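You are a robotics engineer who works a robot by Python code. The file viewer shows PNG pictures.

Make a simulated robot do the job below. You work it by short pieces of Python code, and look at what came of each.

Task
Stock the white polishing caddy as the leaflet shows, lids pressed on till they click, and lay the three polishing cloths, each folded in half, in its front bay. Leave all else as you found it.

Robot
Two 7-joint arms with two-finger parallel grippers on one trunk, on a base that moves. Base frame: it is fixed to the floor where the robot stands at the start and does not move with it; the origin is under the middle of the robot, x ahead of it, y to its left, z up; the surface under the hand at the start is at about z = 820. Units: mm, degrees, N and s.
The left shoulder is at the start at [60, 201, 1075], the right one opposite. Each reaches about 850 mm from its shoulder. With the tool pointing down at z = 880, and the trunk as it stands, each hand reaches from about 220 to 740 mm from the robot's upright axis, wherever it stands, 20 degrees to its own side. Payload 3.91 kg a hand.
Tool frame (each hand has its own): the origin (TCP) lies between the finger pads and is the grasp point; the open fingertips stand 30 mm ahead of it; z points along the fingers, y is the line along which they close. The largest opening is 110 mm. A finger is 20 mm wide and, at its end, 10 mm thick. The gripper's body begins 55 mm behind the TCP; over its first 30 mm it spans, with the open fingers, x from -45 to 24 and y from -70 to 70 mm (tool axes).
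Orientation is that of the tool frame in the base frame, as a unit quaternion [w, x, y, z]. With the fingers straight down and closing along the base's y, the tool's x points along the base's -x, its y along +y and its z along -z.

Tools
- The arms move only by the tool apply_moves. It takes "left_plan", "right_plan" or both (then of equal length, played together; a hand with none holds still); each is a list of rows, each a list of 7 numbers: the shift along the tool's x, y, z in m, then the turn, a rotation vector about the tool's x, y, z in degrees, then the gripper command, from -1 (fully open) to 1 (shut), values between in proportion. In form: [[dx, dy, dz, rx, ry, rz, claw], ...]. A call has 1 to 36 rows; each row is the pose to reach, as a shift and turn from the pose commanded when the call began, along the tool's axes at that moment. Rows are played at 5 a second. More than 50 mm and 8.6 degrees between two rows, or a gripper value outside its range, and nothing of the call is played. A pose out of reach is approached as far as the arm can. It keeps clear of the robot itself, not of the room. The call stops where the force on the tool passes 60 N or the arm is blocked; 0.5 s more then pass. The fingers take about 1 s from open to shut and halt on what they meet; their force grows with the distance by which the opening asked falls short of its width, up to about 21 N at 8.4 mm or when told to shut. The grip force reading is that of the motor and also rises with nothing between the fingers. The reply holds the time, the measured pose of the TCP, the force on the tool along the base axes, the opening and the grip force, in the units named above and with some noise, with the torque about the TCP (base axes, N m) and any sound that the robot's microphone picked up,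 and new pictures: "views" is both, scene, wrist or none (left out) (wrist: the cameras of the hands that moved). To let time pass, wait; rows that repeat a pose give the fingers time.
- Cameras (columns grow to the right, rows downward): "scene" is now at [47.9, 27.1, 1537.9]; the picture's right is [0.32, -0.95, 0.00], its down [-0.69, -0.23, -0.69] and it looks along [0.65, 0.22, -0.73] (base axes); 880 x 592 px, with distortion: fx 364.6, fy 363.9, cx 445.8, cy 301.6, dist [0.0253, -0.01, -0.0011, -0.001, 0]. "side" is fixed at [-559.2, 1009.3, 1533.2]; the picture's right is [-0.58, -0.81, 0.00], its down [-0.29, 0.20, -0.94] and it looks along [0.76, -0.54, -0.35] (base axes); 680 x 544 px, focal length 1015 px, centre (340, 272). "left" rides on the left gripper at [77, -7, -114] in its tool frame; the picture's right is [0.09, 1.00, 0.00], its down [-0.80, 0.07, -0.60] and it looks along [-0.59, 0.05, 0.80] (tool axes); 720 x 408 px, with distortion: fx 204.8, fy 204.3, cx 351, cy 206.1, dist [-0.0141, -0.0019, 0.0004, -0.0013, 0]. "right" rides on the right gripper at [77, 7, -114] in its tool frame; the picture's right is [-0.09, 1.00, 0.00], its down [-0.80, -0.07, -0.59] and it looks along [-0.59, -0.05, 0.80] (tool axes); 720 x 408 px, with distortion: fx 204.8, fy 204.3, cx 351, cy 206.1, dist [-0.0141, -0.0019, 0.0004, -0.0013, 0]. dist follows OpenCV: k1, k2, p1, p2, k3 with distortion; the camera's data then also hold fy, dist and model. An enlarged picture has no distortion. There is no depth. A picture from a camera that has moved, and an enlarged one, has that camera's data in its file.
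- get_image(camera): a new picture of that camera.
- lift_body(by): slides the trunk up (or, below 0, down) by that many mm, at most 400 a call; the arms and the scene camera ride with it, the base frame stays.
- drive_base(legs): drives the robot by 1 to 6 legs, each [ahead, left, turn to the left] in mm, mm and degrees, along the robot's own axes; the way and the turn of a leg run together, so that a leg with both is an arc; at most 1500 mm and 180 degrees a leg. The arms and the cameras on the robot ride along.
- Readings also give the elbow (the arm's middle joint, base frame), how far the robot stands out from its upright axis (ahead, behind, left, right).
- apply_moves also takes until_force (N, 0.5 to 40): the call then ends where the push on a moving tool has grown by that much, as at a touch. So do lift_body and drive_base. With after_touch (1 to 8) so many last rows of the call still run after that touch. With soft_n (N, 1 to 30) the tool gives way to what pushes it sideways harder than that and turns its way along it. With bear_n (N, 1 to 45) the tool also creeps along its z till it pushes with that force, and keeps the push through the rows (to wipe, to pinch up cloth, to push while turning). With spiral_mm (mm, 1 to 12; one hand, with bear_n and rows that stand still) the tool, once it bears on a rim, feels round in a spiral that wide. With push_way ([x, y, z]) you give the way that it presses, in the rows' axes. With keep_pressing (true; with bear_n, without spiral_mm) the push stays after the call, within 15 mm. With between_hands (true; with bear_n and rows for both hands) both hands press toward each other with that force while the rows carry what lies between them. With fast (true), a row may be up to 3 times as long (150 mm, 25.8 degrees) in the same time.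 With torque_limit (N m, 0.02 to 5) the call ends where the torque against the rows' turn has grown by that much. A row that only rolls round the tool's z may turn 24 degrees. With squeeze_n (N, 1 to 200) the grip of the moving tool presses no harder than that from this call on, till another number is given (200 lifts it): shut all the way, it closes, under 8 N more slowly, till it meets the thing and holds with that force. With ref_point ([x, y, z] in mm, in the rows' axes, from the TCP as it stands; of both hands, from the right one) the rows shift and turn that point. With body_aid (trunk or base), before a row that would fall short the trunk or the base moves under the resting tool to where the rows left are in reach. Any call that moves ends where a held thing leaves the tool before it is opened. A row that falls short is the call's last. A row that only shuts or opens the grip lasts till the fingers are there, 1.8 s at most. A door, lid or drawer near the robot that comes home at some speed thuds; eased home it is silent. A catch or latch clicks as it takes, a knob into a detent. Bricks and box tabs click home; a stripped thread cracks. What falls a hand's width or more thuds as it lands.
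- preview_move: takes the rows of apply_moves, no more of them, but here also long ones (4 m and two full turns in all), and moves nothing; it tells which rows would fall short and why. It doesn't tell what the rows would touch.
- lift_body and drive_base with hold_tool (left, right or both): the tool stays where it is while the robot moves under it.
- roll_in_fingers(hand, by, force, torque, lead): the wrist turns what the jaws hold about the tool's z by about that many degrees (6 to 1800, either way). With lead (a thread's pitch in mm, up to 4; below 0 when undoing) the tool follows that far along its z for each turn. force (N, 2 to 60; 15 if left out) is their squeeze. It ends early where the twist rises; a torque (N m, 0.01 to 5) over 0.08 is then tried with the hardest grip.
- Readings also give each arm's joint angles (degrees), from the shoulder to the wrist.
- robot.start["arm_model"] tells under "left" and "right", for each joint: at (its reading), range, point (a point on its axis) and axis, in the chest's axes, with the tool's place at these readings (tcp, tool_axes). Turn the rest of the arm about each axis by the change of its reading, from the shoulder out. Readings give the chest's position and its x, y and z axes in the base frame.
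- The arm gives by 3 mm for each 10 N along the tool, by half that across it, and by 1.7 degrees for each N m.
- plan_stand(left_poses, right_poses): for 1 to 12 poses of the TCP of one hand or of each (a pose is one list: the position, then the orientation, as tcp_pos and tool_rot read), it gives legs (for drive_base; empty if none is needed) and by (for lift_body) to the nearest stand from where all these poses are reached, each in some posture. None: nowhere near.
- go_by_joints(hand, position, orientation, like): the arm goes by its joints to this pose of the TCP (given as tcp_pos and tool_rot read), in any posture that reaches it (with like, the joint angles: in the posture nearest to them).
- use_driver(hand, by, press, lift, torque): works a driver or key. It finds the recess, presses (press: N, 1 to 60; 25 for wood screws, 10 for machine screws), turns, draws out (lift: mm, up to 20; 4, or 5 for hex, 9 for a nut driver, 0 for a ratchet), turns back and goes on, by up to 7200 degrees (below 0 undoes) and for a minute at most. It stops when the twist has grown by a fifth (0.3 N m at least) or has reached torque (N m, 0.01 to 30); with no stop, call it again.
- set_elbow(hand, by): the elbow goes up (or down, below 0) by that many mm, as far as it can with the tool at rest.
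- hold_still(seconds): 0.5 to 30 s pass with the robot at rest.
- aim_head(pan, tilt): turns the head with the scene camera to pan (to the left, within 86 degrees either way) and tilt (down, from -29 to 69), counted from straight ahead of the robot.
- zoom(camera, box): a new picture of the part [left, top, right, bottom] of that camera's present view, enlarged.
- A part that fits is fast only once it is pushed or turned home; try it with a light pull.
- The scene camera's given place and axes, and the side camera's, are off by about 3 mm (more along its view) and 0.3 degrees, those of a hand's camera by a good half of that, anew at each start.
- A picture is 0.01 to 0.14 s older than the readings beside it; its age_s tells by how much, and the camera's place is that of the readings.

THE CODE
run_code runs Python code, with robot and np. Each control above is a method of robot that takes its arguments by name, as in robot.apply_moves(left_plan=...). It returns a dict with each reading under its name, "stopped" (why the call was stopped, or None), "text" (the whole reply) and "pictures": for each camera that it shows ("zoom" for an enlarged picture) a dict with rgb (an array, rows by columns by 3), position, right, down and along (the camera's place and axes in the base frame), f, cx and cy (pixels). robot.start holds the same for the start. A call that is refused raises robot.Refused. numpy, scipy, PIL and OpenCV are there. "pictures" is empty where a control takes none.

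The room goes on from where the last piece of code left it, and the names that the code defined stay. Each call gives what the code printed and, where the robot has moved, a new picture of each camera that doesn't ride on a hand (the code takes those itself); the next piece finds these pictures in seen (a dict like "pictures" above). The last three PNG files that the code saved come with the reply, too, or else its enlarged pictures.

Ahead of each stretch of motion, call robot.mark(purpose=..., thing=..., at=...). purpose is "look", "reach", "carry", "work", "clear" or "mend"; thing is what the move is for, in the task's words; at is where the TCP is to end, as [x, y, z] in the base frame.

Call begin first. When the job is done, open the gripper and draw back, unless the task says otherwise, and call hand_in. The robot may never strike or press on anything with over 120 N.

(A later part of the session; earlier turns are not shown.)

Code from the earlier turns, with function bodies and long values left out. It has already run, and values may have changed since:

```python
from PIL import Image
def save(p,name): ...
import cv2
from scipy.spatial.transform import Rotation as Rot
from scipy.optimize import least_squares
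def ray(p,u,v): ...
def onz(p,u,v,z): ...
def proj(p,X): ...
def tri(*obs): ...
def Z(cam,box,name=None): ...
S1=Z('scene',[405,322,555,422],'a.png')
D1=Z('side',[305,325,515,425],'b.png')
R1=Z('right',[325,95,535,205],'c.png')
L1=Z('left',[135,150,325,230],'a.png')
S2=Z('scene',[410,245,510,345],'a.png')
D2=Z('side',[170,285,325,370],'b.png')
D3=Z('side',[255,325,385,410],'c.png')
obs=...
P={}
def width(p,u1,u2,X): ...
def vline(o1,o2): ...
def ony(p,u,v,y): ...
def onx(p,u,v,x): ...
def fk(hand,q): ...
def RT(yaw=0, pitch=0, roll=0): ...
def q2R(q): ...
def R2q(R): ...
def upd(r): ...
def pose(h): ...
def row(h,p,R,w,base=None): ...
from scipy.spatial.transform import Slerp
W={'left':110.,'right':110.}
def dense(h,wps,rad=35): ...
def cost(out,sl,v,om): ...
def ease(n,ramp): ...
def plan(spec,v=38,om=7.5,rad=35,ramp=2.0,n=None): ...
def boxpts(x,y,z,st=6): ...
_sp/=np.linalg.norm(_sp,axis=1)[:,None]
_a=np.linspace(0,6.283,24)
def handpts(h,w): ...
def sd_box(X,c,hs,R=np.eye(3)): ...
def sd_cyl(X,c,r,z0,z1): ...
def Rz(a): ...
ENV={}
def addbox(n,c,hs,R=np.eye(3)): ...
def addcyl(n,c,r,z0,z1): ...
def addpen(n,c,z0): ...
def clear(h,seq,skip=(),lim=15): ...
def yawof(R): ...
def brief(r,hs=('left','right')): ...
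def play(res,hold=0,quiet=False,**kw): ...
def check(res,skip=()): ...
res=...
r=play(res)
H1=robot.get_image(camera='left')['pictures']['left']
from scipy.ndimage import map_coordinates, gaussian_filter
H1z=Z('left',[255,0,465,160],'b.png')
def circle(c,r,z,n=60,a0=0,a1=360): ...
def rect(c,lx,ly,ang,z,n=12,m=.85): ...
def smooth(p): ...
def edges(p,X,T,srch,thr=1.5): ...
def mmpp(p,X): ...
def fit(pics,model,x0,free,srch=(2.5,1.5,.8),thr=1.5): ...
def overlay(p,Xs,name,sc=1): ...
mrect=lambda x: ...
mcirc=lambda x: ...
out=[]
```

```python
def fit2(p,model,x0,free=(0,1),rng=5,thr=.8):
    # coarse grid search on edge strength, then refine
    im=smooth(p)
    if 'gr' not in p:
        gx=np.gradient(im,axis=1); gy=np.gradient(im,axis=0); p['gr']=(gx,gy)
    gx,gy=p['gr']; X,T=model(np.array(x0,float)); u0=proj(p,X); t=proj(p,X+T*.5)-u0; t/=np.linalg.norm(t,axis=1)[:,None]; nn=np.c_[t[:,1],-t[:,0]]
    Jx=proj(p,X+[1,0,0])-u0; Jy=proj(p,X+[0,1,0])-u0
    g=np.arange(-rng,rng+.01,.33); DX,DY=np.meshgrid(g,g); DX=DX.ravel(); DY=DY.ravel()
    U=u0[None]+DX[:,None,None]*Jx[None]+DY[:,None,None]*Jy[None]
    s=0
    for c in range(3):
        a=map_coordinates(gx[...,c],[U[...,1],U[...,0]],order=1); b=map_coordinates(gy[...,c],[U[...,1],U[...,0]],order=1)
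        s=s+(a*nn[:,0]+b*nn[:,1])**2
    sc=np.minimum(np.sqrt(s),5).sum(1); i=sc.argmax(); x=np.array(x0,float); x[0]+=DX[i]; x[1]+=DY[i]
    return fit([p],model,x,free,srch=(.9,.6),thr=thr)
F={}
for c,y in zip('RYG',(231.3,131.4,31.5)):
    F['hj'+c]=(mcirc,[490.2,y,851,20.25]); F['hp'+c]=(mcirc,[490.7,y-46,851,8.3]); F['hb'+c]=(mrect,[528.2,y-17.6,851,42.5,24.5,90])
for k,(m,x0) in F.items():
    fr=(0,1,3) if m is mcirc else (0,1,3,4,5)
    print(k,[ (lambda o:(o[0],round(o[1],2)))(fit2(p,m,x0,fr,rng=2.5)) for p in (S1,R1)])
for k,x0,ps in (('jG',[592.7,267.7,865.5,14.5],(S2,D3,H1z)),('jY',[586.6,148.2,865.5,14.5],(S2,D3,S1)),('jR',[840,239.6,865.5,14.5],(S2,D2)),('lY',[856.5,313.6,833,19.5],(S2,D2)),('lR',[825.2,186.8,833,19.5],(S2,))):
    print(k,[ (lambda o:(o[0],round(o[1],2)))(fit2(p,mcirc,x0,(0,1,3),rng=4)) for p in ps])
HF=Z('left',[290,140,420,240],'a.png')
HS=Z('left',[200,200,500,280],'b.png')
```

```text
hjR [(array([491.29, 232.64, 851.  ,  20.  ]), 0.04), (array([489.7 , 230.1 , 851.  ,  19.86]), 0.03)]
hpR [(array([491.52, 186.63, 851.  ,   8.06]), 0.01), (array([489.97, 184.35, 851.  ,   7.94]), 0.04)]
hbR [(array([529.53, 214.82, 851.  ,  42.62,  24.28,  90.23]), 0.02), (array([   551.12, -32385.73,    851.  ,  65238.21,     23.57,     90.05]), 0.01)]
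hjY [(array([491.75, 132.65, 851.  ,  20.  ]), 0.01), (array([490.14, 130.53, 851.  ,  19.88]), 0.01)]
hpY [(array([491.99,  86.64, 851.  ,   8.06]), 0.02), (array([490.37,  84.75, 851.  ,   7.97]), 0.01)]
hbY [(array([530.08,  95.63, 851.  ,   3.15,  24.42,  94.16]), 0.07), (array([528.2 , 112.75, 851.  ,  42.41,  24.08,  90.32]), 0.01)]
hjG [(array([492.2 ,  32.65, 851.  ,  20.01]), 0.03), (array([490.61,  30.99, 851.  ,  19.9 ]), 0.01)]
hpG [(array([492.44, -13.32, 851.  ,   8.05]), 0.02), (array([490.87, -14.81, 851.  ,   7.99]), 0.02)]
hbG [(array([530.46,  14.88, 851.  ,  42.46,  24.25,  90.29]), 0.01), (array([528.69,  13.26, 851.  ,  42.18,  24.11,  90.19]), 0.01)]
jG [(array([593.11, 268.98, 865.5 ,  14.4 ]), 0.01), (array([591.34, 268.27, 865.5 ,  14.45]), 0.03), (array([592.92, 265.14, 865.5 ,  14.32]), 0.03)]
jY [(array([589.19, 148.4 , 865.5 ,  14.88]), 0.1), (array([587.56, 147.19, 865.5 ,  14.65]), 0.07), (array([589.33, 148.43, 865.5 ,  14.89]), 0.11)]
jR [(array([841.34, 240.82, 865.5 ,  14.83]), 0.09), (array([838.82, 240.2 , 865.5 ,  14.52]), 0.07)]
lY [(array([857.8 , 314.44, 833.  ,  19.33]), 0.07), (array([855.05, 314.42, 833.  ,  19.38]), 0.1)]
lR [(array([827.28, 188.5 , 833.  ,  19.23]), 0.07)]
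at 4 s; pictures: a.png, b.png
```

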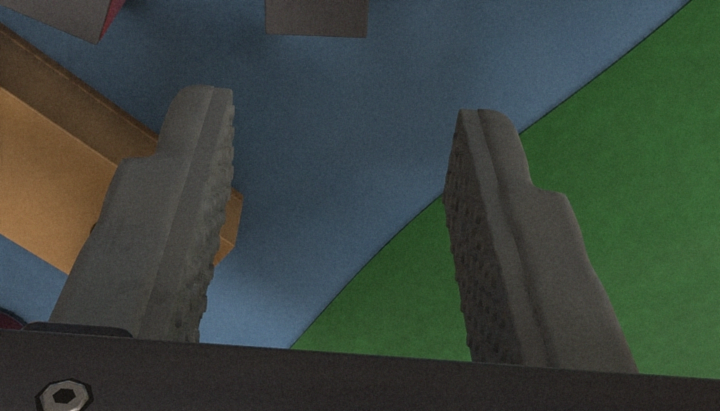

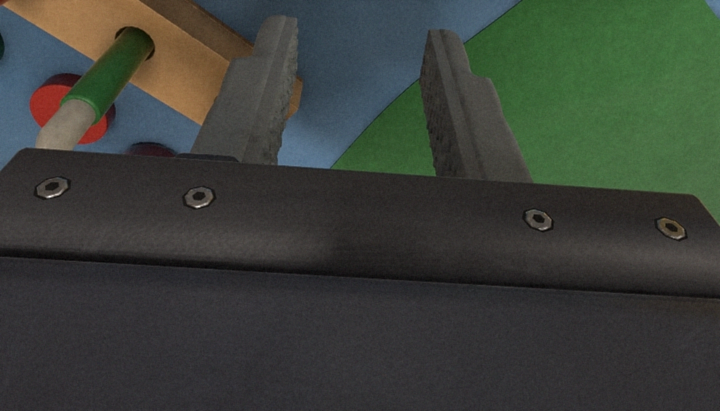

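```python
pH,RH=pose('left')
def toolray(p,u,v,tp):
    o,d=ray(p,u,v); return tp[1].T@(o-tp[0]),tp[1].T@d
def tool_on(p,u,v,tp,ax,val):
    o,d=toolray(p,u,v,tp); return o+d*(val-o[ax])/d[ax]
print('cam in tool',RH.T@(HF['position']-pH))
for u,v in ((232,89),(459,109),(213,86),(477,110),(158,155),(533,188),(120,160),(566,194)):
    print((u,v),tool_on(HF,u,v,(pH,RH),0,10),tool_on(HF,u,v,(pH,RH),2,30))
for u,v in ((52,187.5),(199,197),(538.5,220),(671,228.5)):
    print((u,v),tool_on(HS,u,v,(pH,RH),0,16))
```

```text
cam in tool [  76.84   -7.1  -114.56]
(232, 89) [ 10.   -22.21  31.37] [ 10.63 -22.07  30.  ]
(459, 109) [10.   20.57 30.77] [10.35 20.42 30.  ]
(213, 86) [ 10.   -25.82  32.  ] [ 10.91 -25.57  30.  ]
(477, 110) [10.   24.03 30.98] [10.45 23.82 30.  ]
(158, 155) [ 10.   -31.11   4.32] [ -4.44 -36.3   30.  ]
(533, 188) [10.   29.65  3.06] [-5.31 38.06 30.  ]
(120, 160) [ 10.   -36.59   1.79] [ -6.2  -43.75  30.  ]
(566, 194) [10.   34.87  1.95] [-6.09 44.97 30.  ]
(52, 187.5) [ 16.   -53.42 -55.81]
(199, 197) [ 16.   -29.27 -55.88]
(538.5, 220) [ 16.    29.2  -56.28]
(671, 228.5) [ 16.    53.13 -56.33]
at 4 s; pictures: none, as the robot has not moved
```

```python
OBS=[]; FX={}; CORR={c:np.zeros(6) for c in('scene','side','left','right')}; GERR={}
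def corr(p,cam,c=None,g=None):
    c=CORR[cam] if c is None else c
    A=np.array([p['right'],p['down'],p['along']]).T
    B=A@Rot.from_rotvec(c[3:],degrees=True).as_matrix(); pos=p['position']+A@c[:3]
    if g is not None: B=Rot.from_rotvec(g[3:],degrees=True).as_matrix()@B; pos=pos+g[:3]
    q=dict(p); q.update(position=pos,right=B[:,0],down=B[:,1],along=B[:,2]); return q
def slim(p): return {k:v for k,v in p.items() if k not in('rgb','sm','gr')}
def addobs(p,cam,grp,name,uv,X0,sig=.2):
    OBS.append((slim(p),cam,grp,name,np.array(uv,float),sig)); FX.setdefault(name,np.array(X0,float))
def autoobs(p,cam,grp,name,model,x0,free=(0,1),rng=3,sig=.15,mx=.09):
    q=corr(p,cam); x,e,n=fit2(q,model,x0,free,rng)
    ok=e<mx and n>25 and np.abs(x[:2]-np.array(x0[:2])).max()<rng+1
    if ok: addobs(p,cam,grp,name,proj(q,x[:3])[0],x0[:3],sig)
    return name,x[:2].round(1).tolist(),round(e,2),n,ok
for k in F: 
    if k[1]=='j':F[k][1][3]=20
    if k[1]=='p':F[k][1][3]=8
    if k[1]=='b':F[k][1][3:6]=[42.2,24.1,90.25]
vis={'S1':(S1,'scene',None,list(F)),'D1':(D1,'side',None,list(F)),'R1':(R1,'right','R0',[k for k in F if k!='hbY']),'L1':(L1,'left','L0',['hjR','hbR','hpY','hjG','hpG','hbG'])}
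for n,(p,cam,g,ks) in vis.items():
    print(n,[autoobs(p,cam,g,k,*F[k]) for k in ks])
man={'bY1':(349,383),'bY2':(290,382),'bY3':(288,255),'bY4':(357,258),'bR1':(186,385),'bR2':(126,362),'bR3':(151,246),'bR4':(219,279),'bG1':(291,183),'bG2':(243,104),'bG4':(410,81),'clothGc':(631,284)}
for k,o in obs.items():
    for p,u,v in o: addobs(p,'scene' if p is S2 else 'side',None,k,(u,v),P[k],.6)
for k,uv in man.items(): addobs(H1z,'left','H1',k,uv,P[k],.4)
for p,cam,g in ((S2,'scene',None),(D3,'side',None),(H1z,'left','H1')): print(autoobs(p,cam,g,'jG',mcirc,[592.7,267.7,865.5,14.4],rng=4))
addobs(H1z,'left','H1','cBL',(666,107),[546.5,268.5,851],.4); addobs(S1,'scene',None,'cBL',(72,54),[0,0,0],.5); addobs(D1,'side',None,'cBL',(27,316),[0,0,0],.5); addobs(R1,'right','R0','cBL',(627,251),[0,0,0],.5)
SYM=[(slim(HF),(232,89),(459,109),.25),(slim(HF),(213,86),(477,110),.25),(slim(HF),(120,160),(566,194),.3),(slim(HS),(52,187.5),(671,228.5),.15),(slim(HS),(199,197),(538.5,220),.15)]
SYM0=np.array([[10,21.3,31],[10,24.9,31.4],[10,35.7,2],[16,53.3,-56],[16,29.2,-56]],float); TP1=(pH,RH)
def BA():
    cams=list(CORR); gs=sorted({o[2] for o in OBS if o[2]}); fs=[f for f in FX if sum(o[3]==f for o in OBS)>1]
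    x0=np.concatenate([CORR[c] for c in cams]+[GERR.get(g,np.zeros(6)) for g in gs]+[FX[f] for f in fs]+[SYM0.ravel()])
    ng=len(gs); fi={f:i for i,f in enumerate(fs)}
    grp={}
    for o in OBS:
        if o[3] in fi: grp.setdefault((o[1],o[2],o[0]['f'],o[0]['cx'],o[0]['cy']),[]).append(o)
    def un(x): return x[:24].reshape(4,6),x[24:24+6*ng].reshape(-1,6),x[24+6*ng:-15].reshape(-1,3),x[-15:].reshape(5,3)
    def f(x):
        C,G,X,Sy=un(x); r=[]
        for key,oo in grp.items():
            q=corr(oo[0][0],key[0],C[cams.index(key[0])],G[gs.index(key[1])] if key[1] else None)
            XX=X[[fi[o[3]] for o in oo]]; k=((XX-q['position'])@q['along'])/q['f']
            r.append(((proj(q,XX)-np.array([o[4] for o in oo]))*(k/np.array([o[5] for o in oo]))[:,None]).ravel())
        for (p,a,b,sg),s in zip(SYM,Sy):
            q=corr(p,'left',C[2]); XX=np.array([s*[1,-1,1],s])@TP1[1].T+TP1[0]
            r.append(((proj(q,XX)-[a,b])*mmpp(q,XX)/sg).ravel())
        r.append([(Sy[0,0]-10)/.7,(Sy[0,2]-30)/.7,(Sy[1,0]-10)/.7,(Sy[1,2]-30)/.7,(Sy[2,0]-10)/1,(Sy[3,0]-Sy[4,0])/.1,(Sy[3,2]-Sy[4,2])/.1,(Sy[3,0]-16)/5])
        rob=np.concatenate([np.ravel(a) for a in r]); rob=np.sign(rob)*np.sqrt(8*np.log1p(rob**2/8))
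        pr=[C[0]/[2,2,3.5,.2,.2,.2],C[1]/[2,2,3.5,.2,.2,.2],C[2]/[1.2,1.2,2,.13,.13,.13],C[3]/[1.2,1.2,2,.13,.13,.13],(G/[.5,.5,.5,.07,.07,.07]).ravel()]
        return np.concatenate([rob]+pr)
    o=least_squares(f,x0,max_nfev=25); C,G,X,Sy=un(o.x)
    for c,v in zip(cams,C): CORR[c]=v.copy()
    for g,v in zip(gs,G): GERR[g]=v.copy()
    for k,v in zip(fs,X): FX[k]=v.copy()
    print('rms',np.sqrt(np.mean(o.fun**2)).round(2),CORR,GERR)
BA()
for k in F: print(k,FX[k])
for c in 'YRG':
    q=np.array([FX['b%s%d'%(c,i)] for i in (1,2,3,4)]); print(c,q.mean(0),[round(float(np.degrees(np.arctan2(*(q[(i+1)%4]-q[i])[1::-1]))),1) for i in range(4)])
print('Y hand only',np.mean([onz(corr(H1z,'left'),*man['bY%d'%i],866) for i in (1,2,3,4)],0))
```

```text
S1 [('hjR', [491.3, 232.6], 0.01, 60, np.True_), ('hpR', [491.5, 186.6], 0.03, 60, np.True_), ('hbR', [529.5, 214.8], 0.13, 48, False), ('hjY', [491.7, 132.6], 0.01, 60, np.True_), ('hpY', [492.0, 86.6], 0.08, 60, np.True_), ('hbY', [530.0, 114.9], 0.12, 48, False), ('hjG', [492.2, 32.7], 0.0, 60, np.True_), ('hpG', [492.4, -13.3], 0.08, 60, np.True_), ('hbG', [530.5, 14.9], 0.09, 48, np.True_)]
D1 [('hjR', [489.9, 231.5], 0.06, 60, np.True_), ('hpR', [490.3, 185.4], 0.05, 60, np.True_), ('hbR', [528.1, 214.0], 0.09, 48, False), ('hjY', [490.8, 131.2], 0.09, 60, np.True_), ('hpY', [491.1, 85.0], 0.08, 60, np.True_), ('hbY', [529.1, 113.7], 0.11, 48, False), ('hjG', [491.6, 30.8], 0.07, 60, np.True_), ('hpG', [492.0, -15.4], 0.08, 60, np.True_), ('hbG', [529.9, 13.4], 0.12, 48, False)]
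numpy/_core/fromnumeric.py:3860: RuntimeWarning: Mean of empty slice.
  return _methods._mean(a, axis=axis, dtype=dtype,
numpy/_core/_methods.py:144: RuntimeWarning: invalid value encountered in scalar divide
  ret = ret.dtype.type(ret / rcount)
R1 [('hjR', [489.7, 230.1], 0.14, 60, False), ('hpR', [490.0, 184.3], 0.05, 60, np.True_), ('hbR', [510.7, 4031.8], nan, 0, False), ('hjY', [490.2, 130.5], 0.14, 60, False), ('hpY', [490.4, 84.7], 0.03, 60, np.True_), ('hjG', [490.6, 31.0], 0.11, 60, False), ('hpG', [490.9, -14.8], 0.0, 60, np.True_), ('hbG', [528.7, 13.2], 0.01, 48, np.True_)]
L1 [('hjR', [489.3, 229.8], 0.19, 60, False), ('hbR', [527.2, 212.0], 0.11, 48, False), ('hpY', [489.2, 84.8], 0.12, 60, False), ('hjG', [489.3, 31.3], 0.21, 60, False), ('hpG', [489.2, -14.3], 0.13, 60, False), ('hbG', [527.1, 13.7], 0.11, 48, False)]
('jG', [593.1, 269.0], 0.0, 60, np.True_)
('jG', [591.3, 268.3], 0.03, 60, np.True_)
('jG', [592.9, 265.1], 0.09, 59, np.True_)
rms 1.13 {'scene': array([-0.32,  1.08,  0.13, -0.06,  0.16,  0.04]), 'side': array([-0.17, -1.05,  1.27, -0.08,  0.03,  0.06]), 'left': array([ 0.83,  0.36,  1.03, -0.01,  0.03, -0.17]), 'right': array([-0.45,  0.21,  0.04, -0.01, -0.01, -0.  ])} {'H1': array([-0.02,  0.1 , -0.02, -0.02, -0.02,  0.02]), 'R0': array([ 0.02, -0.08,  0.02, -0.  , -0.  , -0.  ])}
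hjR [490.74 230.48 849.49]
hpR [490.82 184.51 849.58]
Traceback (most recent call last):
  File "code21", line 59, in <module>
    for k in F: print(k,FX[k])
                        ~~^^^
KeyError: 'hbR'
at 4 s; pictures: none, as the robot has not moved
```

```python
import warnings; warnings.filterwarnings('ignore')
def fit(pics,model,x0,free,srch=(2.5,1.5,.8),thr=1.5):
    x=np.array(x0,float); xi=x.copy(); free=list(free)
    for sm in srch:
        X,T=model(x); E=[edges(p,X,T,max(2,sm/mmpp(p,X)),thr)+(mmpp(p,X),) for p in pics]
        def f(d):
            y=x.copy(); y[free]+=d; X,_=model(y)
            return np.concatenate([((proj(p,X)-e)*n).sum(1)[ok]*k for p,(e,n,ok,k) in zip(pics,E)]+[(y-xi)[free]*.15])
        o=least_squares(f,np.zeros(len(free)),loss='cauchy',f_scale=.2); x[free]+=o.x
    return x,float(np.median(np.abs(o.fun))),len(o.fun)-len(free)
def autoobs(p,cam,grp,name,model,x0,free=None,rng=3,sig=.15,mx=.1):
    free=free or ((0,1,3) if model is mcirc else (0,1,3,4,5))
    q=corr(p,cam); x,e,n=fit2(q,model,x0,free,rng)
    ok=bool(e<mx and n>35 and np.abs(x[:2]-np.array(x0[:2])).max()<rng+1 and np.abs(x[3:]-np.array(x0[3:])).max()<1)
    if ok: addobs(p,cam,grp,name,proj(q,x[:3])[0],x0[:3],sig)
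    return name,x[:2].round(1).tolist(),round(e,2),n,ok
OBS[:]=[o for o in OBS if o[3] not in F]
for n,(p,cam,g,ks) in vis.items():
    print(n,[autoobs(p,cam,g,k,*F[k],rng=2.5) for k in ks])
BA()
for k in F: print(k,FX.get(k))
for c in 'YRG':
    q=np.array([FX['b%s%d'%(c,i)] for i in (1,2,3,4)]); print(c,q.mean(0),[round(float(np.degrees(np.arctan2(*(q[(i+1)%4]-q[i])[1::-1]))),1) for i in range(4)])
print('Y hand only',np.mean([onz(corr(H1z,'left'),*man['bY%d'%i],865) for i in (1,2,3,4)],0))
for k in ('jG','jarY_top','jarR_top','lidY','lidR','holeY','holeG','holeR','penYtip','clothGc','clothGc2'): print(k,FX[k])
```

```text
S1 [('hjR', [489.8, 230.0], 0.01, 60, True), ('hpR', [490.0, 184.2], 0.03, 60, True), ('hbR', [527.9, 212.2], 0.03, 45, True), ('hjY', [490.1, 130.3], 0.01, 60, True), ('hpY', [490.3, 84.4], 0.03, 60, True), ('hbY', [528.3, 112.5], 0.03, 48, True), ('hjG', [490.5, 30.5], 0.03, 60, True), ('hpG', [490.7, -15.4], 0.02, 60, True), ('hbG', [528.7, 12.6], 0.04, 48, True)]
D1 [('hjR', [488.4, 232.2], 0.04, 60, True), ('hpR', [488.6, 186.3], 0.04, 60, True), ('hbR', [526.4, 214.7], 0.03, 48, True), ('hjY', [488.9, 132.3], 0.02, 60, True), ('hpY', [489.1, 86.3], 0.04, 60, True), ('hbY', [527.0, 114.8], 0.01, 48, True), ('hjG', [489.4, 32.3], 0.03, 60, True), ('hpG', [489.7, -13.7], 0.04, 60, True), ('hbG', [527.6, 14.9], 0.01, 48, True)]
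R1 [('hjR', [490.0, 229.6], 0.03, 60, True), ('hpR', [490.2, 183.8], 0.03, 60, True), ('hbR', [528.0, 211.7], 0.03, 48, True), ('hjY', [490.4, 130.0], 0.02, 60, True), ('hpY', [490.6, 84.2], 0.06, 60, True), ('hjG', [490.8, 30.4], 0.01, 60, True), ('hpG', [491.1, -15.4], 0.02, 60, True), ('hbG', [528.9, 12.7], 0.06, 48, True)]
L1 [('hjR', [490.2, 230.9], 0.01, 60, True), ('hbR', [528.2, 213.2], 0.03, 48, True), ('hpY', [490.7, 85.9], 0.05, 60, True), ('hjG', [490.8, 32.4], 0.03, 60, True), ('hpG', [491.0, -13.2], 0.01, 60, True), ('hbG', [528.8, 14.9], 0.04, 48, True)]
rms 1.06 {'scene': array([ 0.01,  0.85,  0.35, -0.06,  0.15,  0.04]), 'side': array([ 0.11, -1.05,  3.74, -0.07,  0.04,  0.16]), 'left': array([ 0.92,  0.45,  0.42,  0.01, -0.01, -0.18]), 'right': array([-0.54,  0.28,  0.04, -0.03, -0.02,  0.02])} {'H1': array([ 0.07,  0.07, -0.1 , -0.02, -0.02,  0.02]), 'R0': array([ 0.03, -0.1 ,  0.03, -0.  , -0.01, -0.01]), 'L0': array([-0.15,  0.1 ,  0.08, -0.01,  0.01,  0.  ])}
hjR [490.83 230.26 849.8 ]
hpR [491.05 184.32 849.77]
hbR [529.17 212.44 849.58]
hjY [491.25 130.33 849.72]
hpY [491.45  84.33 849.68]
hbY [529.69 112.54 849.48]
hjG [491.67  30.35 849.6 ]
hpG [491.91 -15.68 849.53]
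hbG [530.09  12.5  849.37]
Y [674.01 249.8  863.12] [-48.1, -140.3, 131.8, 38.6]
R [683.71 191.23 863.75] [-71.6, -162.7, 107.5, 16.4]
G [605.14 191.7  864.1 ] [-103.9, 166.5, 76.1, -14.0]
Y hand only [650.34 229.26 865.  ]
jG [592.83 266.39 864.03]
jarY_top [587.52 146.19 864.52]
jarR_top [841.15 237.03 862.76]
lidY [857.75 311.04 830.85]
lidR [826.55 184.22 831.41]
holeY [752.85 243.01 846.69]
holeG [753.68 192.67 846.3 ]
holeR [753.2  143.08 846.56]
penYtip [753.15 243.02 928.54]
clothGc [566.36 317.68 820.73]
clothGc2 [818.35 320.29 821.74]
at 4 s; pictures: none, as the robot has not moved
```

```python
S2b=Z('scene',[410,245,510,345],'a.png')
D3b=Z('side',[255,325,385,410],'b.png')
H1b=Z('left',[255,0,465,160],'c.png')
```

```text
at 4 s; pictures: a.png, b.png, c.png
```

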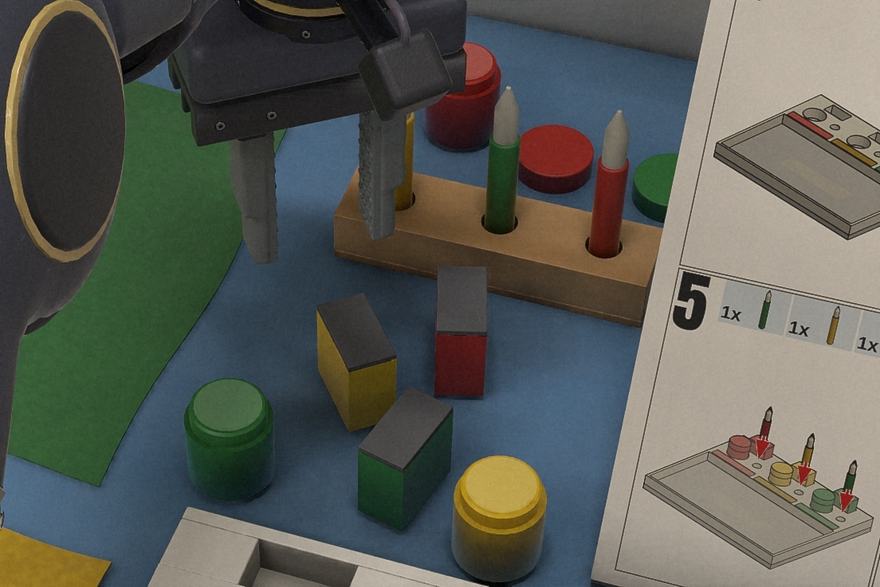

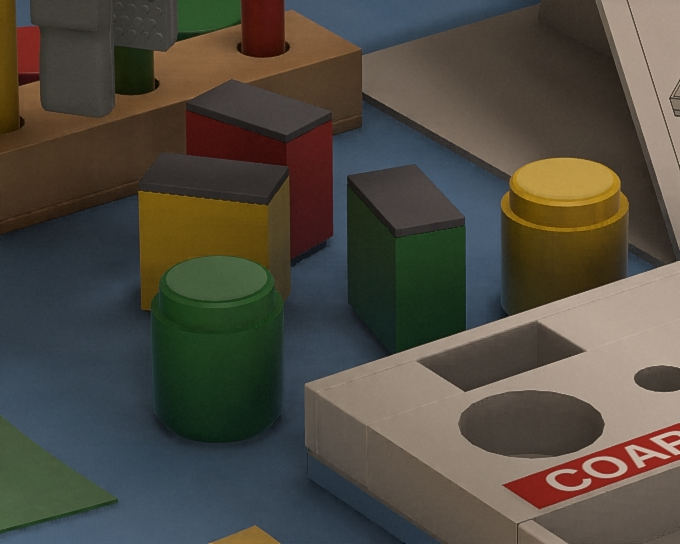

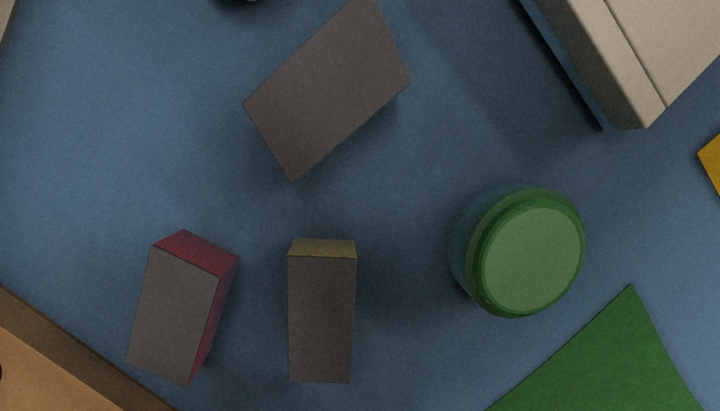

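```python
OBS[:]=[o for o in OBS if not(o[3].startswith('bY') and o[2]=='H1')]
BA()
print(S2b['position'],S2['position'],S2b['along'],S2['along'])
for k in F: print(k,FX.get(k))
xs=[]
for p,cam in ((H1b,'left'),(S2b,'scene'),(D3b,'side')):
    x,e,n=fit2(corr(p,cam),mrect,[650.3,229.3,864.3,40,22,38],(0,1,5),rng=3); print(cam,x,e,n); xs.append(x)
addbox('blkY',[650.3,229.3,843],[20,11,22.5],Rz(38)); addbox('blkR',[683.7,191.5,843],[20,11,22.5],Rz(16.4)); addbox('blkG',[605.1,191.9,843],[20,11,22.5],Rz(-14))
g=xs[0]
res=plan({'left':[([g[0],g[1],903],RT(g[5]),32),([g[0],g[1],876],RT(g[5]),32)]},v=18,rad=14)
check(res)
```

```text
rms 0.53 {'scene': array([ 0.58,  0.83,  0.23, -0.07,  0.1 ,  0.04]), 'side': array([ 0.05, -0.72,  3.69, -0.06,  0.04,  0.15]), 'left': array([ 0.93,  0.53,  0.17,  0.02, -0.01, -0.17]), 'right': array([-0.53,  0.23, -0.1 , -0.03, -0.01,  0.01])} {'H1': array([ 0.09,  0.04, -0.06, -0.01, -0.02,  0.  ]), 'R0': array([ 0.02, -0.09,  0.03, -0.  , -0.01, -0.  ]), 'L0': array([-0.16,  0.15,  0.05, -0.01,  0.01,  0.02])}
[  49.3   26.1 1537.9] [  47.9   27.1 1537.9] [ 0.65  0.22 -0.73] [ 0.65  0.22 -0.73]
hjR [490.61 230.33 849.94]
hpR [490.83 184.39 849.9 ]
hbR [528.94 212.53 849.72]
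hjY [491.04 130.4  849.86]
hpY [491.24  84.41 849.83]
hbY [529.46 112.63 849.64]
hjG [491.48  30.43 849.76]
hpG [491.72 -15.58 849.7 ]
hbG [529.88  12.6  849.54]
left [650.38 228.96 864.3   40.    22.    38.51] 0.13344838608260376 48
scene [650.51 229.87 864.3   40.    22.    39.3 ] 0.10315005407052862 48
side [651.   229.06 864.3   40.    22.    39.07] 0.08273151296137504 48
left 6 rows {('fing', 'blkY'): (4.6, 5), ('fing', 'blkR'): (6.5, 4)}
every row is in reach
at 4 s; pictures: scene, side
```

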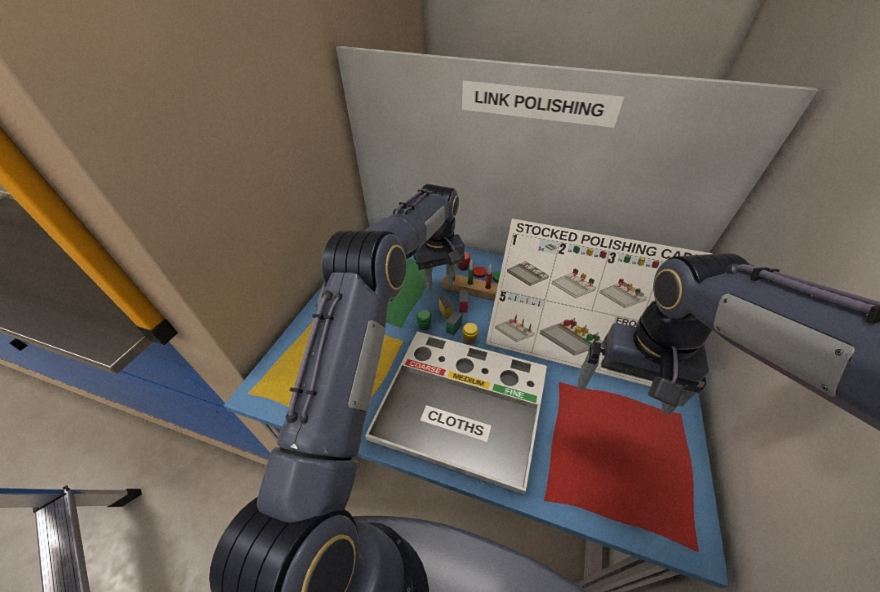

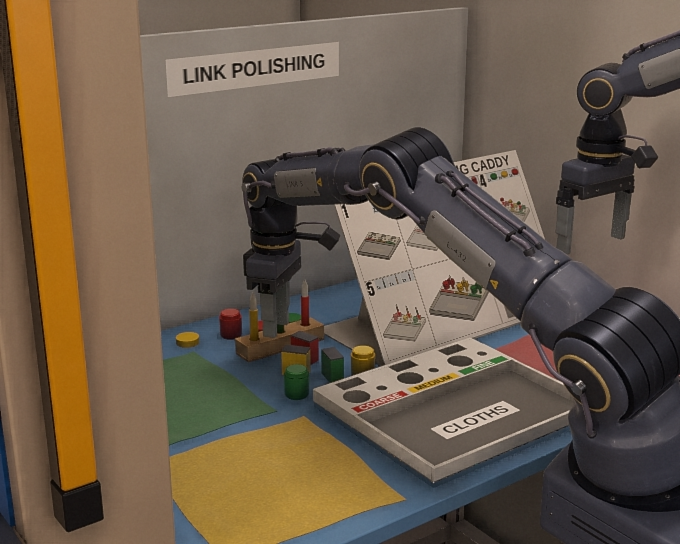

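```python
robot.mark(purpose="reach",thing="yellow block",at=[650.4,229.1,876])
g=np.array([650.4,229.1,864.3,40,22,38.8])
res=plan({'left':[([g[0],g[1],905],RT(g[5]),32),([g[0],g[1],876],RT(g[5]),32)]},v=18,rad=14)
r=play(res)
def grip(h,w,n=1,**kw):
    p,R=pose(h); c=float(np.clip(1-2*w/110,-1,1))
    r=upd(robot.apply_moves(**{h+'_plan':[[0,0,0,0,0,0,c]]*n},**kw)); W[h]=w; brief(r,(h,)); return r
H2=Z('left',[270,100,430,220],'a.png')
x,e,n=fit2(corr(H2,'left'),mrect,g,(0,1,5),rng=3); p,R=pose('left'); print(x,e,n,R.T@(x[:3]-p))
if np.abs((R.T@(x[:3]-p))[:2]).max()<3:
    r=grip('left',0)
    H3=Z('left',[270,100,430,220],'b.png')
```

```text
left [650.6, 228.7, 876.0] yaw 38.9 z [0.001, 0.003, -1.0] F [0.0, -0.2, 0.1] w 33.0 gf 0.2 elbow [365.0, 239.0, 1215.0]
{'time': 5.2, "left joints allow a turn about the tool's z of": [230.0, -150.0], 'robot x, y, heading': [0.5, 3.5, 0.1], 'chest position': [2.5, 0.1, 1074.6]}
[650.79 228.96 864.3   40.    22.    39.15] 0.03172024693711993 47 [-0.28  0.07 11.7 ]
left [650.5, 229.1, 876.1] yaw 38.9 z [0.001, 0.003, -1.0] F [0.0, -0.5, 0.2] w 21.4 gf 21.3 elbow [365.0, 239.0, 1215.0]
{'time': 5.9, "left joints allow a turn about the tool's z of": [230.0, -150.0], 'robot x, y, heading': [0.5, 3.5, 0.1], 'chest position': [2.5, 0.1, 1074.6]}
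at 6 s; pictures: scene, side, a.png, b.png
```

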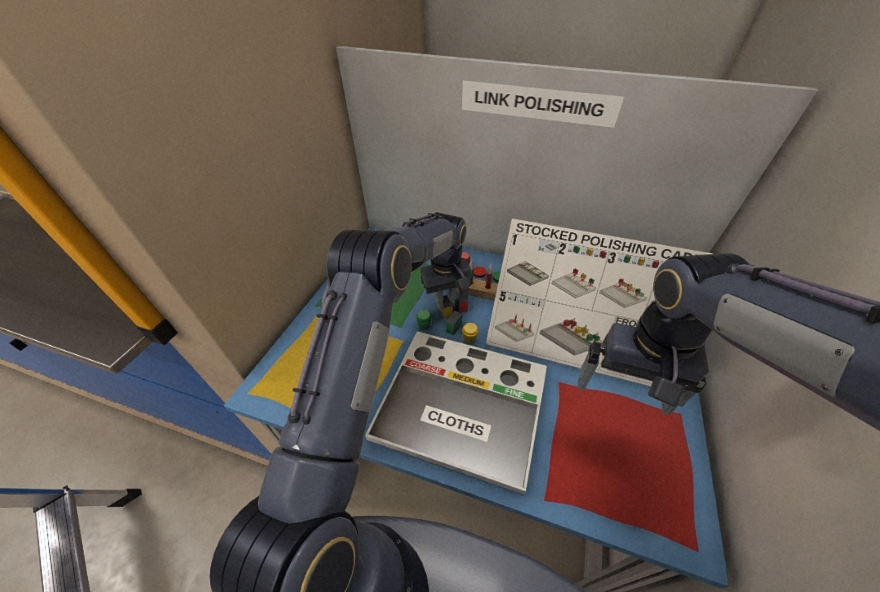

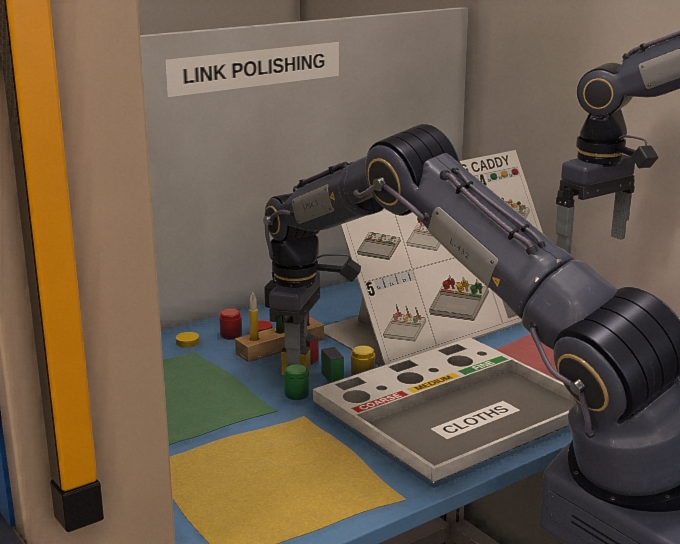

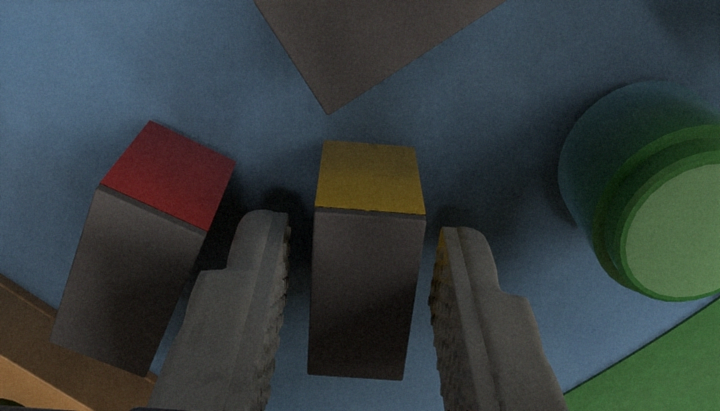

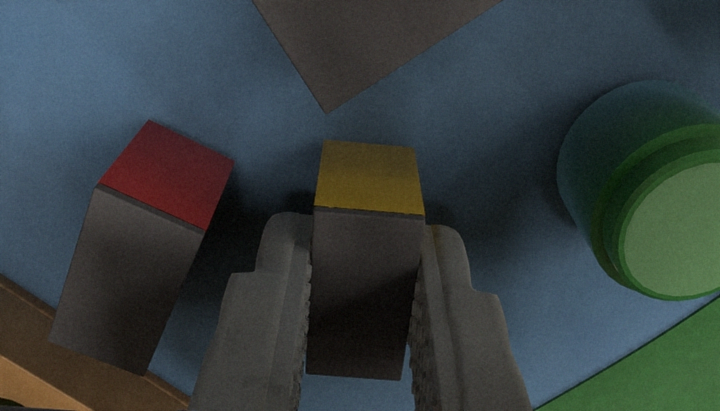

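```python
del ENV['blkY']
p,R=pose('left'); tgt=np.array([529.5,112.6])
res=plan({'left':[([p[0],p[1],948],R,0),([tgt[0],tgt[1],945],RT(90.25),0),([tgt[0],tgt[1],912],RT(90.25),0)]},v=32,rad=30)
print(clear('left',[(a,b,22) for a,b,c in res['left']]))
print(np.array([s[0] for s in res['left']]))
robot.mark(purpose="carry",thing="yellow block",at=[529.5,112.6,886])
r=play(res)
H4=robot.get_image(camera='left')['pictures']['left']; save(H4,'a.png')
H4z=Z('left',[270,60,430,220],'b.png')
D7=Z('side',[370,330,470,410],'c.png')
```

```text
{('fing', 'blkR'): (11.5, 0)}
[[650.5  229.1  883.49]
 [650.5  229.1  905.66]
 [648.06 226.75 934.72]
 [637.56 216.64 946.14]
 [623.82 203.41 947.34]
 [607.5  187.7  946.93]
 [591.17 171.98 946.53]
 [574.85 156.26 946.12]
 [558.53 140.55 945.72]
 [544.11 126.67 944.84]
 [533.51 116.46 939.75]
 [529.5  112.6  919.39]
 [529.5  112.6  912.  ]]
left [529.0, 111.9, 912.1] yaw 90.3 z [0.001, 0.001, -1.0] F [0.1, -0.2, -0.6] w 21.4 gf 21.6 elbow [292.0, 162.0, 1318.0]
{'time': 8.9, "left joints allow a turn about the tool's z of": [310.0, -110.0], 'robot x, y, heading': [0.5, 3.5, 0.1], 'chest position': [2.2, -0.2, 1074.6]}
at 9 s; pictures: scene, side, a.png, b.png, c.png
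```

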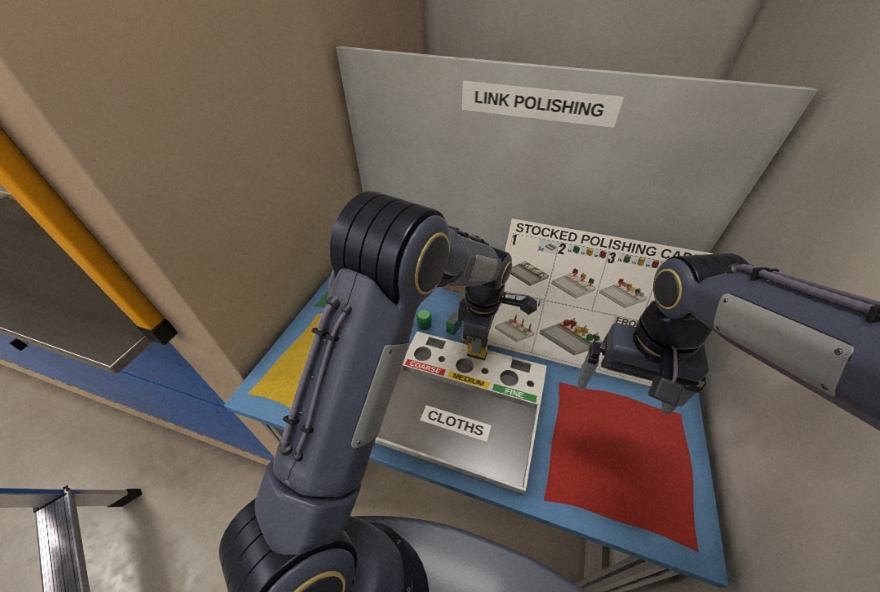

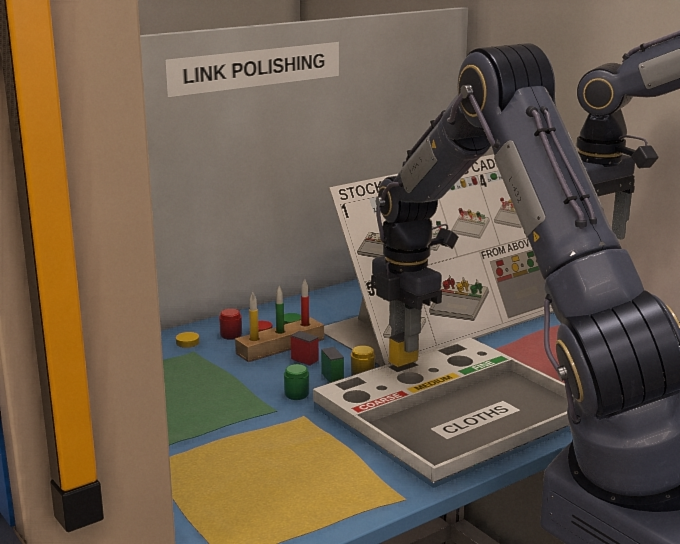

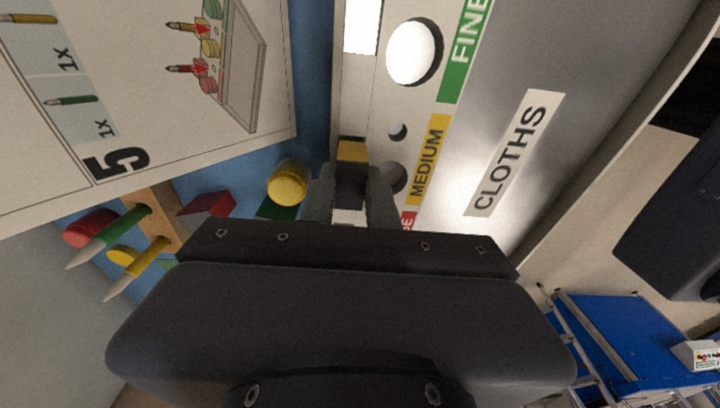

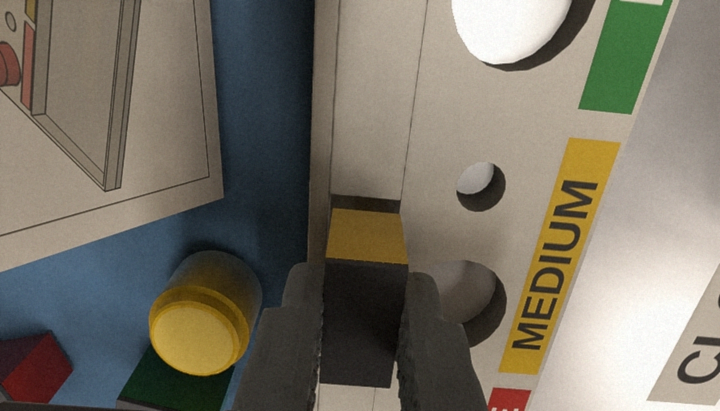

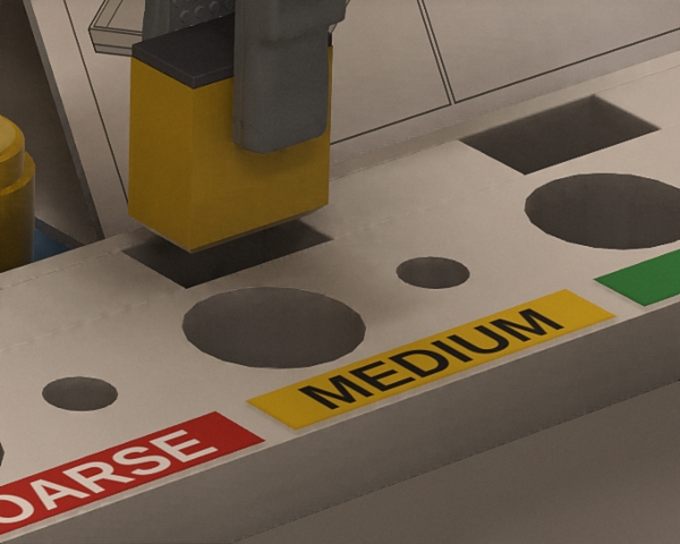

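```python
H4y=Z('left',[320,0,470,110],'a.png')
T1=Z('left',[560,40,720,320],'b.png')
for k in F: F[k][1][:3]=FX[k]
print([autoobs(H4z,'left','H4',k,*F[k],rng=2) for k in ('hpY',)],[autoobs(H4y,'left','H4',k,*F[k],rng=2) for k in ('hjG',)])
q=corr(H4z,'left')
print('pocket corners',onz(q,331,194,849.7),onz(q,401,200,849.7))
p,R=pose('left')
x,e,n=fit2(corr(H3,'left'),mrect,g,(0,1,5),rng=2); print('in hand at pick',x,e)
x,e,n=fit2(q,mrect,[p[0],p[1],p[2]-11.8,40,22,90.3],(0,1,5),rng=2); print('top now',x,e,n,'tcp',p)
print('low corners',onz(q,331,208,p[2]-54.6),onz(q,400,213,p[2]-54.6))
qs=corr(D7,'side')
print('side: block low corners',[onz(qs,u,v,p[2]-54.6) for u,v in((128,215),(191,251),(328,205))],'pocket',[onz(qs,u,v,849.7) for u,v in((121,251),(187,288),(333,239))])
```

```text
[('hpY', [491.8, 83.3], 0.01, 60, True)] [('hjG', [491.9, 29.4], 0.08, 59, True)]
pocket corners [541.3   90.32 849.7 ] [517.55  90.07 849.7 ]
in hand at pick [650.86 229.11 864.3   40.    22.    38.67] 0.06261375273011043
top now [529.18 110.65 900.3   40.    22.    90.37] 0.053097696119405895 36 tcp [529.  111.9 912.1]
low corners [540.78  92.39 857.5 ] [518.08  91.88 857.5 ]
side: block low corners [array([541.1 , 131.46, 857.5 ]), array([518.47, 131.48, 857.5 ]), array([518.78,  91.77, 857.5 ])] pocket [array([540.1, 134.1, 849.7]), array([516.82, 133.76, 849.7 ]), array([516.94,  91.59, 849.7 ])]
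at 9 s; pictures: a.png, b.png
```

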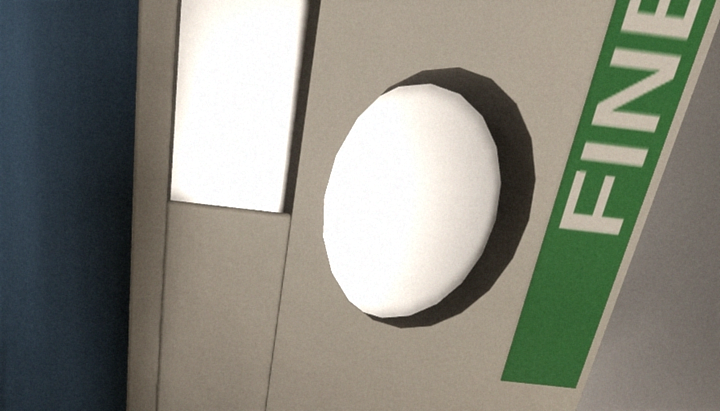

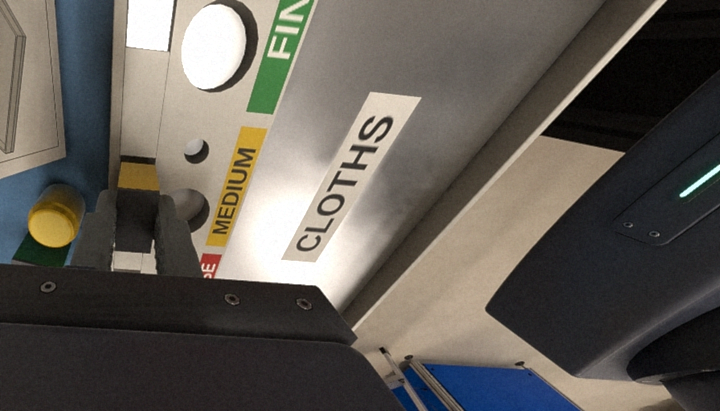

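```python
def lower(h,xy,z,R=None,f=4,step=5,**kw):
    p,R0_=pose(h); R=R0_ if R is None else R
    n=max(2,int(np.ceil((p[2]-z)/step))); seq=[]
    for i in range(1,n+1):
        seq.append((np.array([xy[0],xy[1],p[2]+(z-p[2])*i/n]),R,W[h]))
    return play({h:seq},until_force=f,**kw)
r=lower('left',[529.1,111.7],884.5,RT(90.25))
Z('side',[370,330,470,410],'c.png');
```

```text
STOPPED: stopped in row 6 (left hand): the force on the tool changed by as much as was asked; the commanded pose now lies on the row's line, as far along as the tool got
left [529.1, 112.4, 886.1] yaw 90.2 z [0.001, 0.001, -1.0] F [0.2, 0.1, -0.2] w 21.4 gf 21.1 elbow [303.0, 159.0, 1305.0]
{'time': 11.0, "left joints allow a turn about the tool's z of": [310.0, -110.0], 'robot x, y, heading': [0.5, 3.5, 0.1], 'chest position': [2.2, -0.2, 1074.6], 'stopped in row 6 (left hand)': "the force on the tool changed by as much as was asked; the commanded pose now lies on the row's line, as far along as the tool got"}
at 11 s; pictures: scene, side, c.png
```

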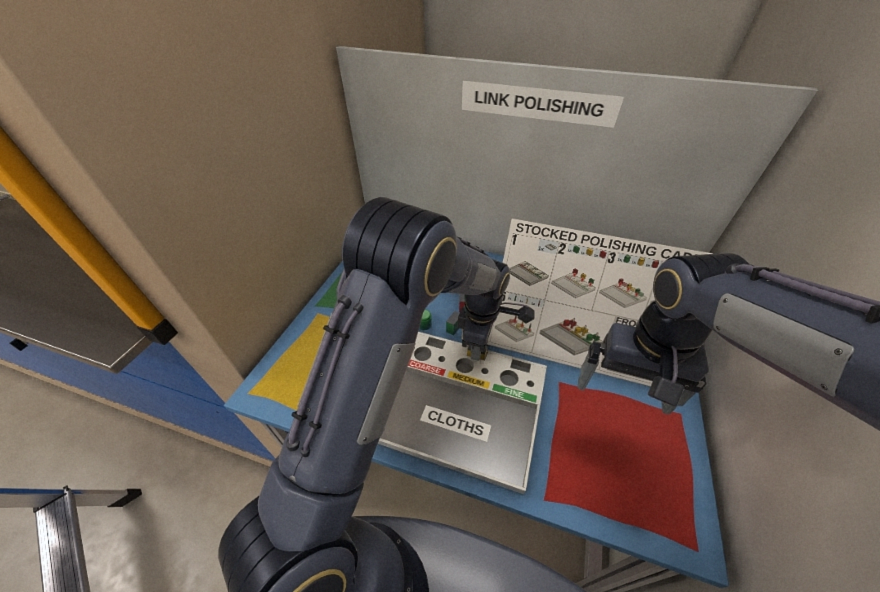

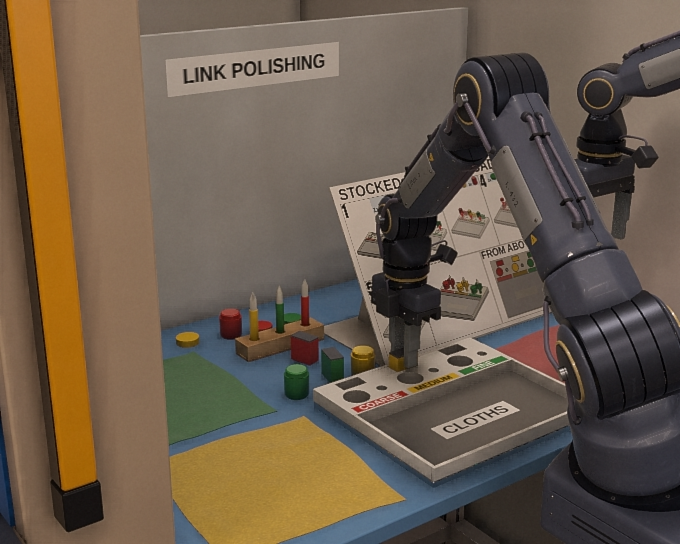

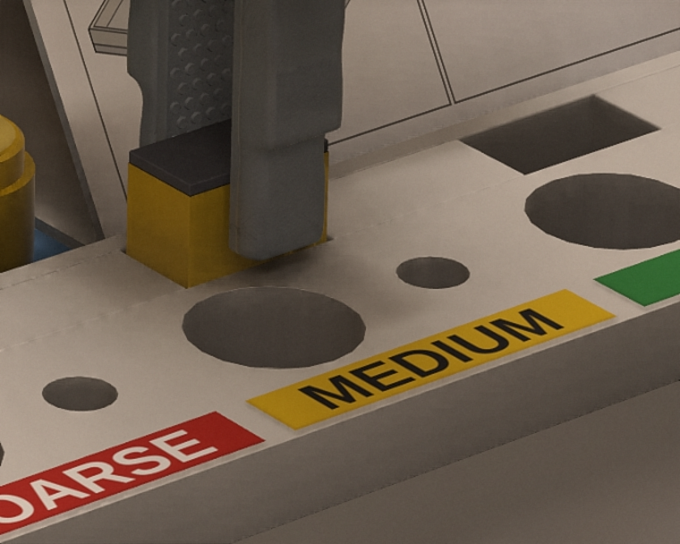

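```python
T2=Z('left',[540,80,720,190],None)
im=(255*(T2['rgb']/255.)**.5).astype(np.uint8); Image.fromarray(im).save('a.png')
T3=Z('left',[540,180,720,320],None)
im=(255*(T3['rgb']/255.)**.5).astype(np.uint8); Image.fromarray(im).save('b.png')
print(T2['position'])
for u,v in ((487,313),(575,375),(625,150),(540,134),(720,75)):
    print((u,v),[onx(T1,u,v,x) for x in (100,130,160)])
```

```text
[ 536.6   34.9 1000.5]
(487, 313) [array([100.  , 243.4 , 821.39]), array([130.  , 229.04, 835.48]), array([160.  , 214.68, 849.58])]
(575, 375) [array([100.  , 240.9 , 897.32]), array([130.  , 226.71, 906.19]), array([160.  , 212.52, 915.07])]
(625, 150) [array([100.  ,  63.87, 787.57]), array([130.  ,  61.85, 803.99]), array([160.  ,  59.82, 820.4 ])]
(540, 134) [array([100.  ,  64.74, 727.21]), array([130.  ,  62.65, 747.78]), array([160.  ,  60.57, 768.34])]
(720, 75) [array([100.  ,   7.88, 790.56]), array([130.  ,   9.7 , 806.77]), array([160.  ,  11.52, 822.99])]
at 11 s; pictures: a.png, b.png
```

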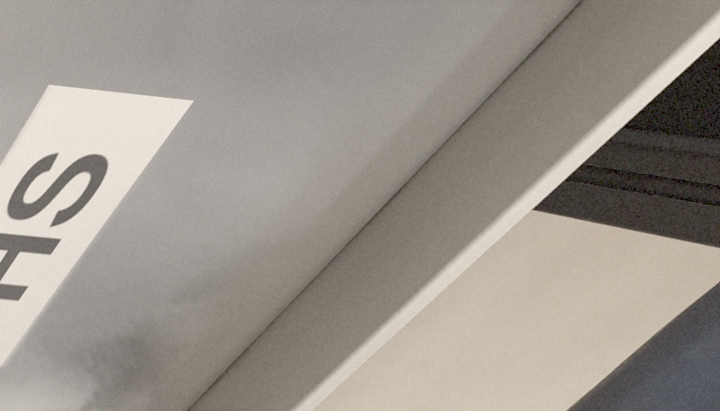

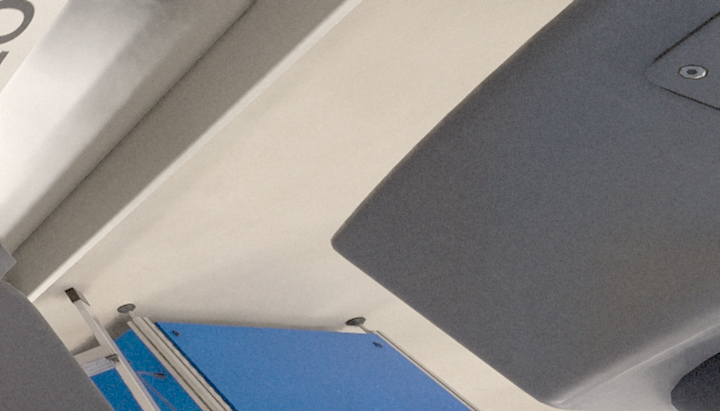

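```python
def release_and(h,w,wps,skip=(),dry=False,**kw):
    w0=W[h]; W[h]=w; p,R=pose(h)
    res=plan({h:wps},**kw); res[h]=[(p,R,w)]+res[h]
    c=clear(h,res[h],skip); print(len(res[h]),c)
    if dry:
        W[h]=w0; print(robot.preview_move(**{h+'_plan':[row(h,*s) for s in res[h]]})['text']); return res
    return play(res)
addbox('blkY',[529.4,112.5,852],[20,11,22],Rz(90))
p,R=pose('left')
robot.mark(purpose="reach",thing="red block",at=[683.5,191.5,878])
r=release_and('left',34,[([p[0],p[1],938],R,34),([600,185,945],RT(55),34),([683.5,191.5,938],RT(16.4),34),([683.5,191.5,910],RT(16.4),34)],v=34,rad=25)
H5=Z('left',[270,80,430,200],'a.png')
x,e,n=fit2(corr(H5,'left'),mrect,[683.5,191.5,864.3,40,22,16.4],(0,1,5),rng=3); print(x,e,n)
print(clear('left',[(np.array([x[0],x[1],878]),RT(x[5]),34)]))
```

```text
16 {('fing', 'cadback'): (5.0, 0), ('fing', 'blkY'): (5.7, 0), ('body', 'leaflet'): (8.1, 13)}
left [683.8, 191.2, 908.9] yaw 16.3 z [-0.003, -0.007, -1.0] F [-0.1, 0.0, 0.1] w 34.4 gf 0.2 elbow [379.0, 218.0, 1186.0]
{'time': 14.8, "left joints allow a turn about the tool's z of": [200.0, -160.0], 'robot x, y, heading': [0.5, 3.5, 0.1], 'chest position': [2.5, 0.0, 1074.6]}
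[683.77 191.28 864.3   40.    22.    16.47] 0.06986900517026086 40
{('fing', 'blkR'): (5.8, 0), ('body', 'leaflet'): (10.3, 0), ('body', 'penR'): (13.4, 0)}
at 15 s; pictures: scene, side, a.png
```

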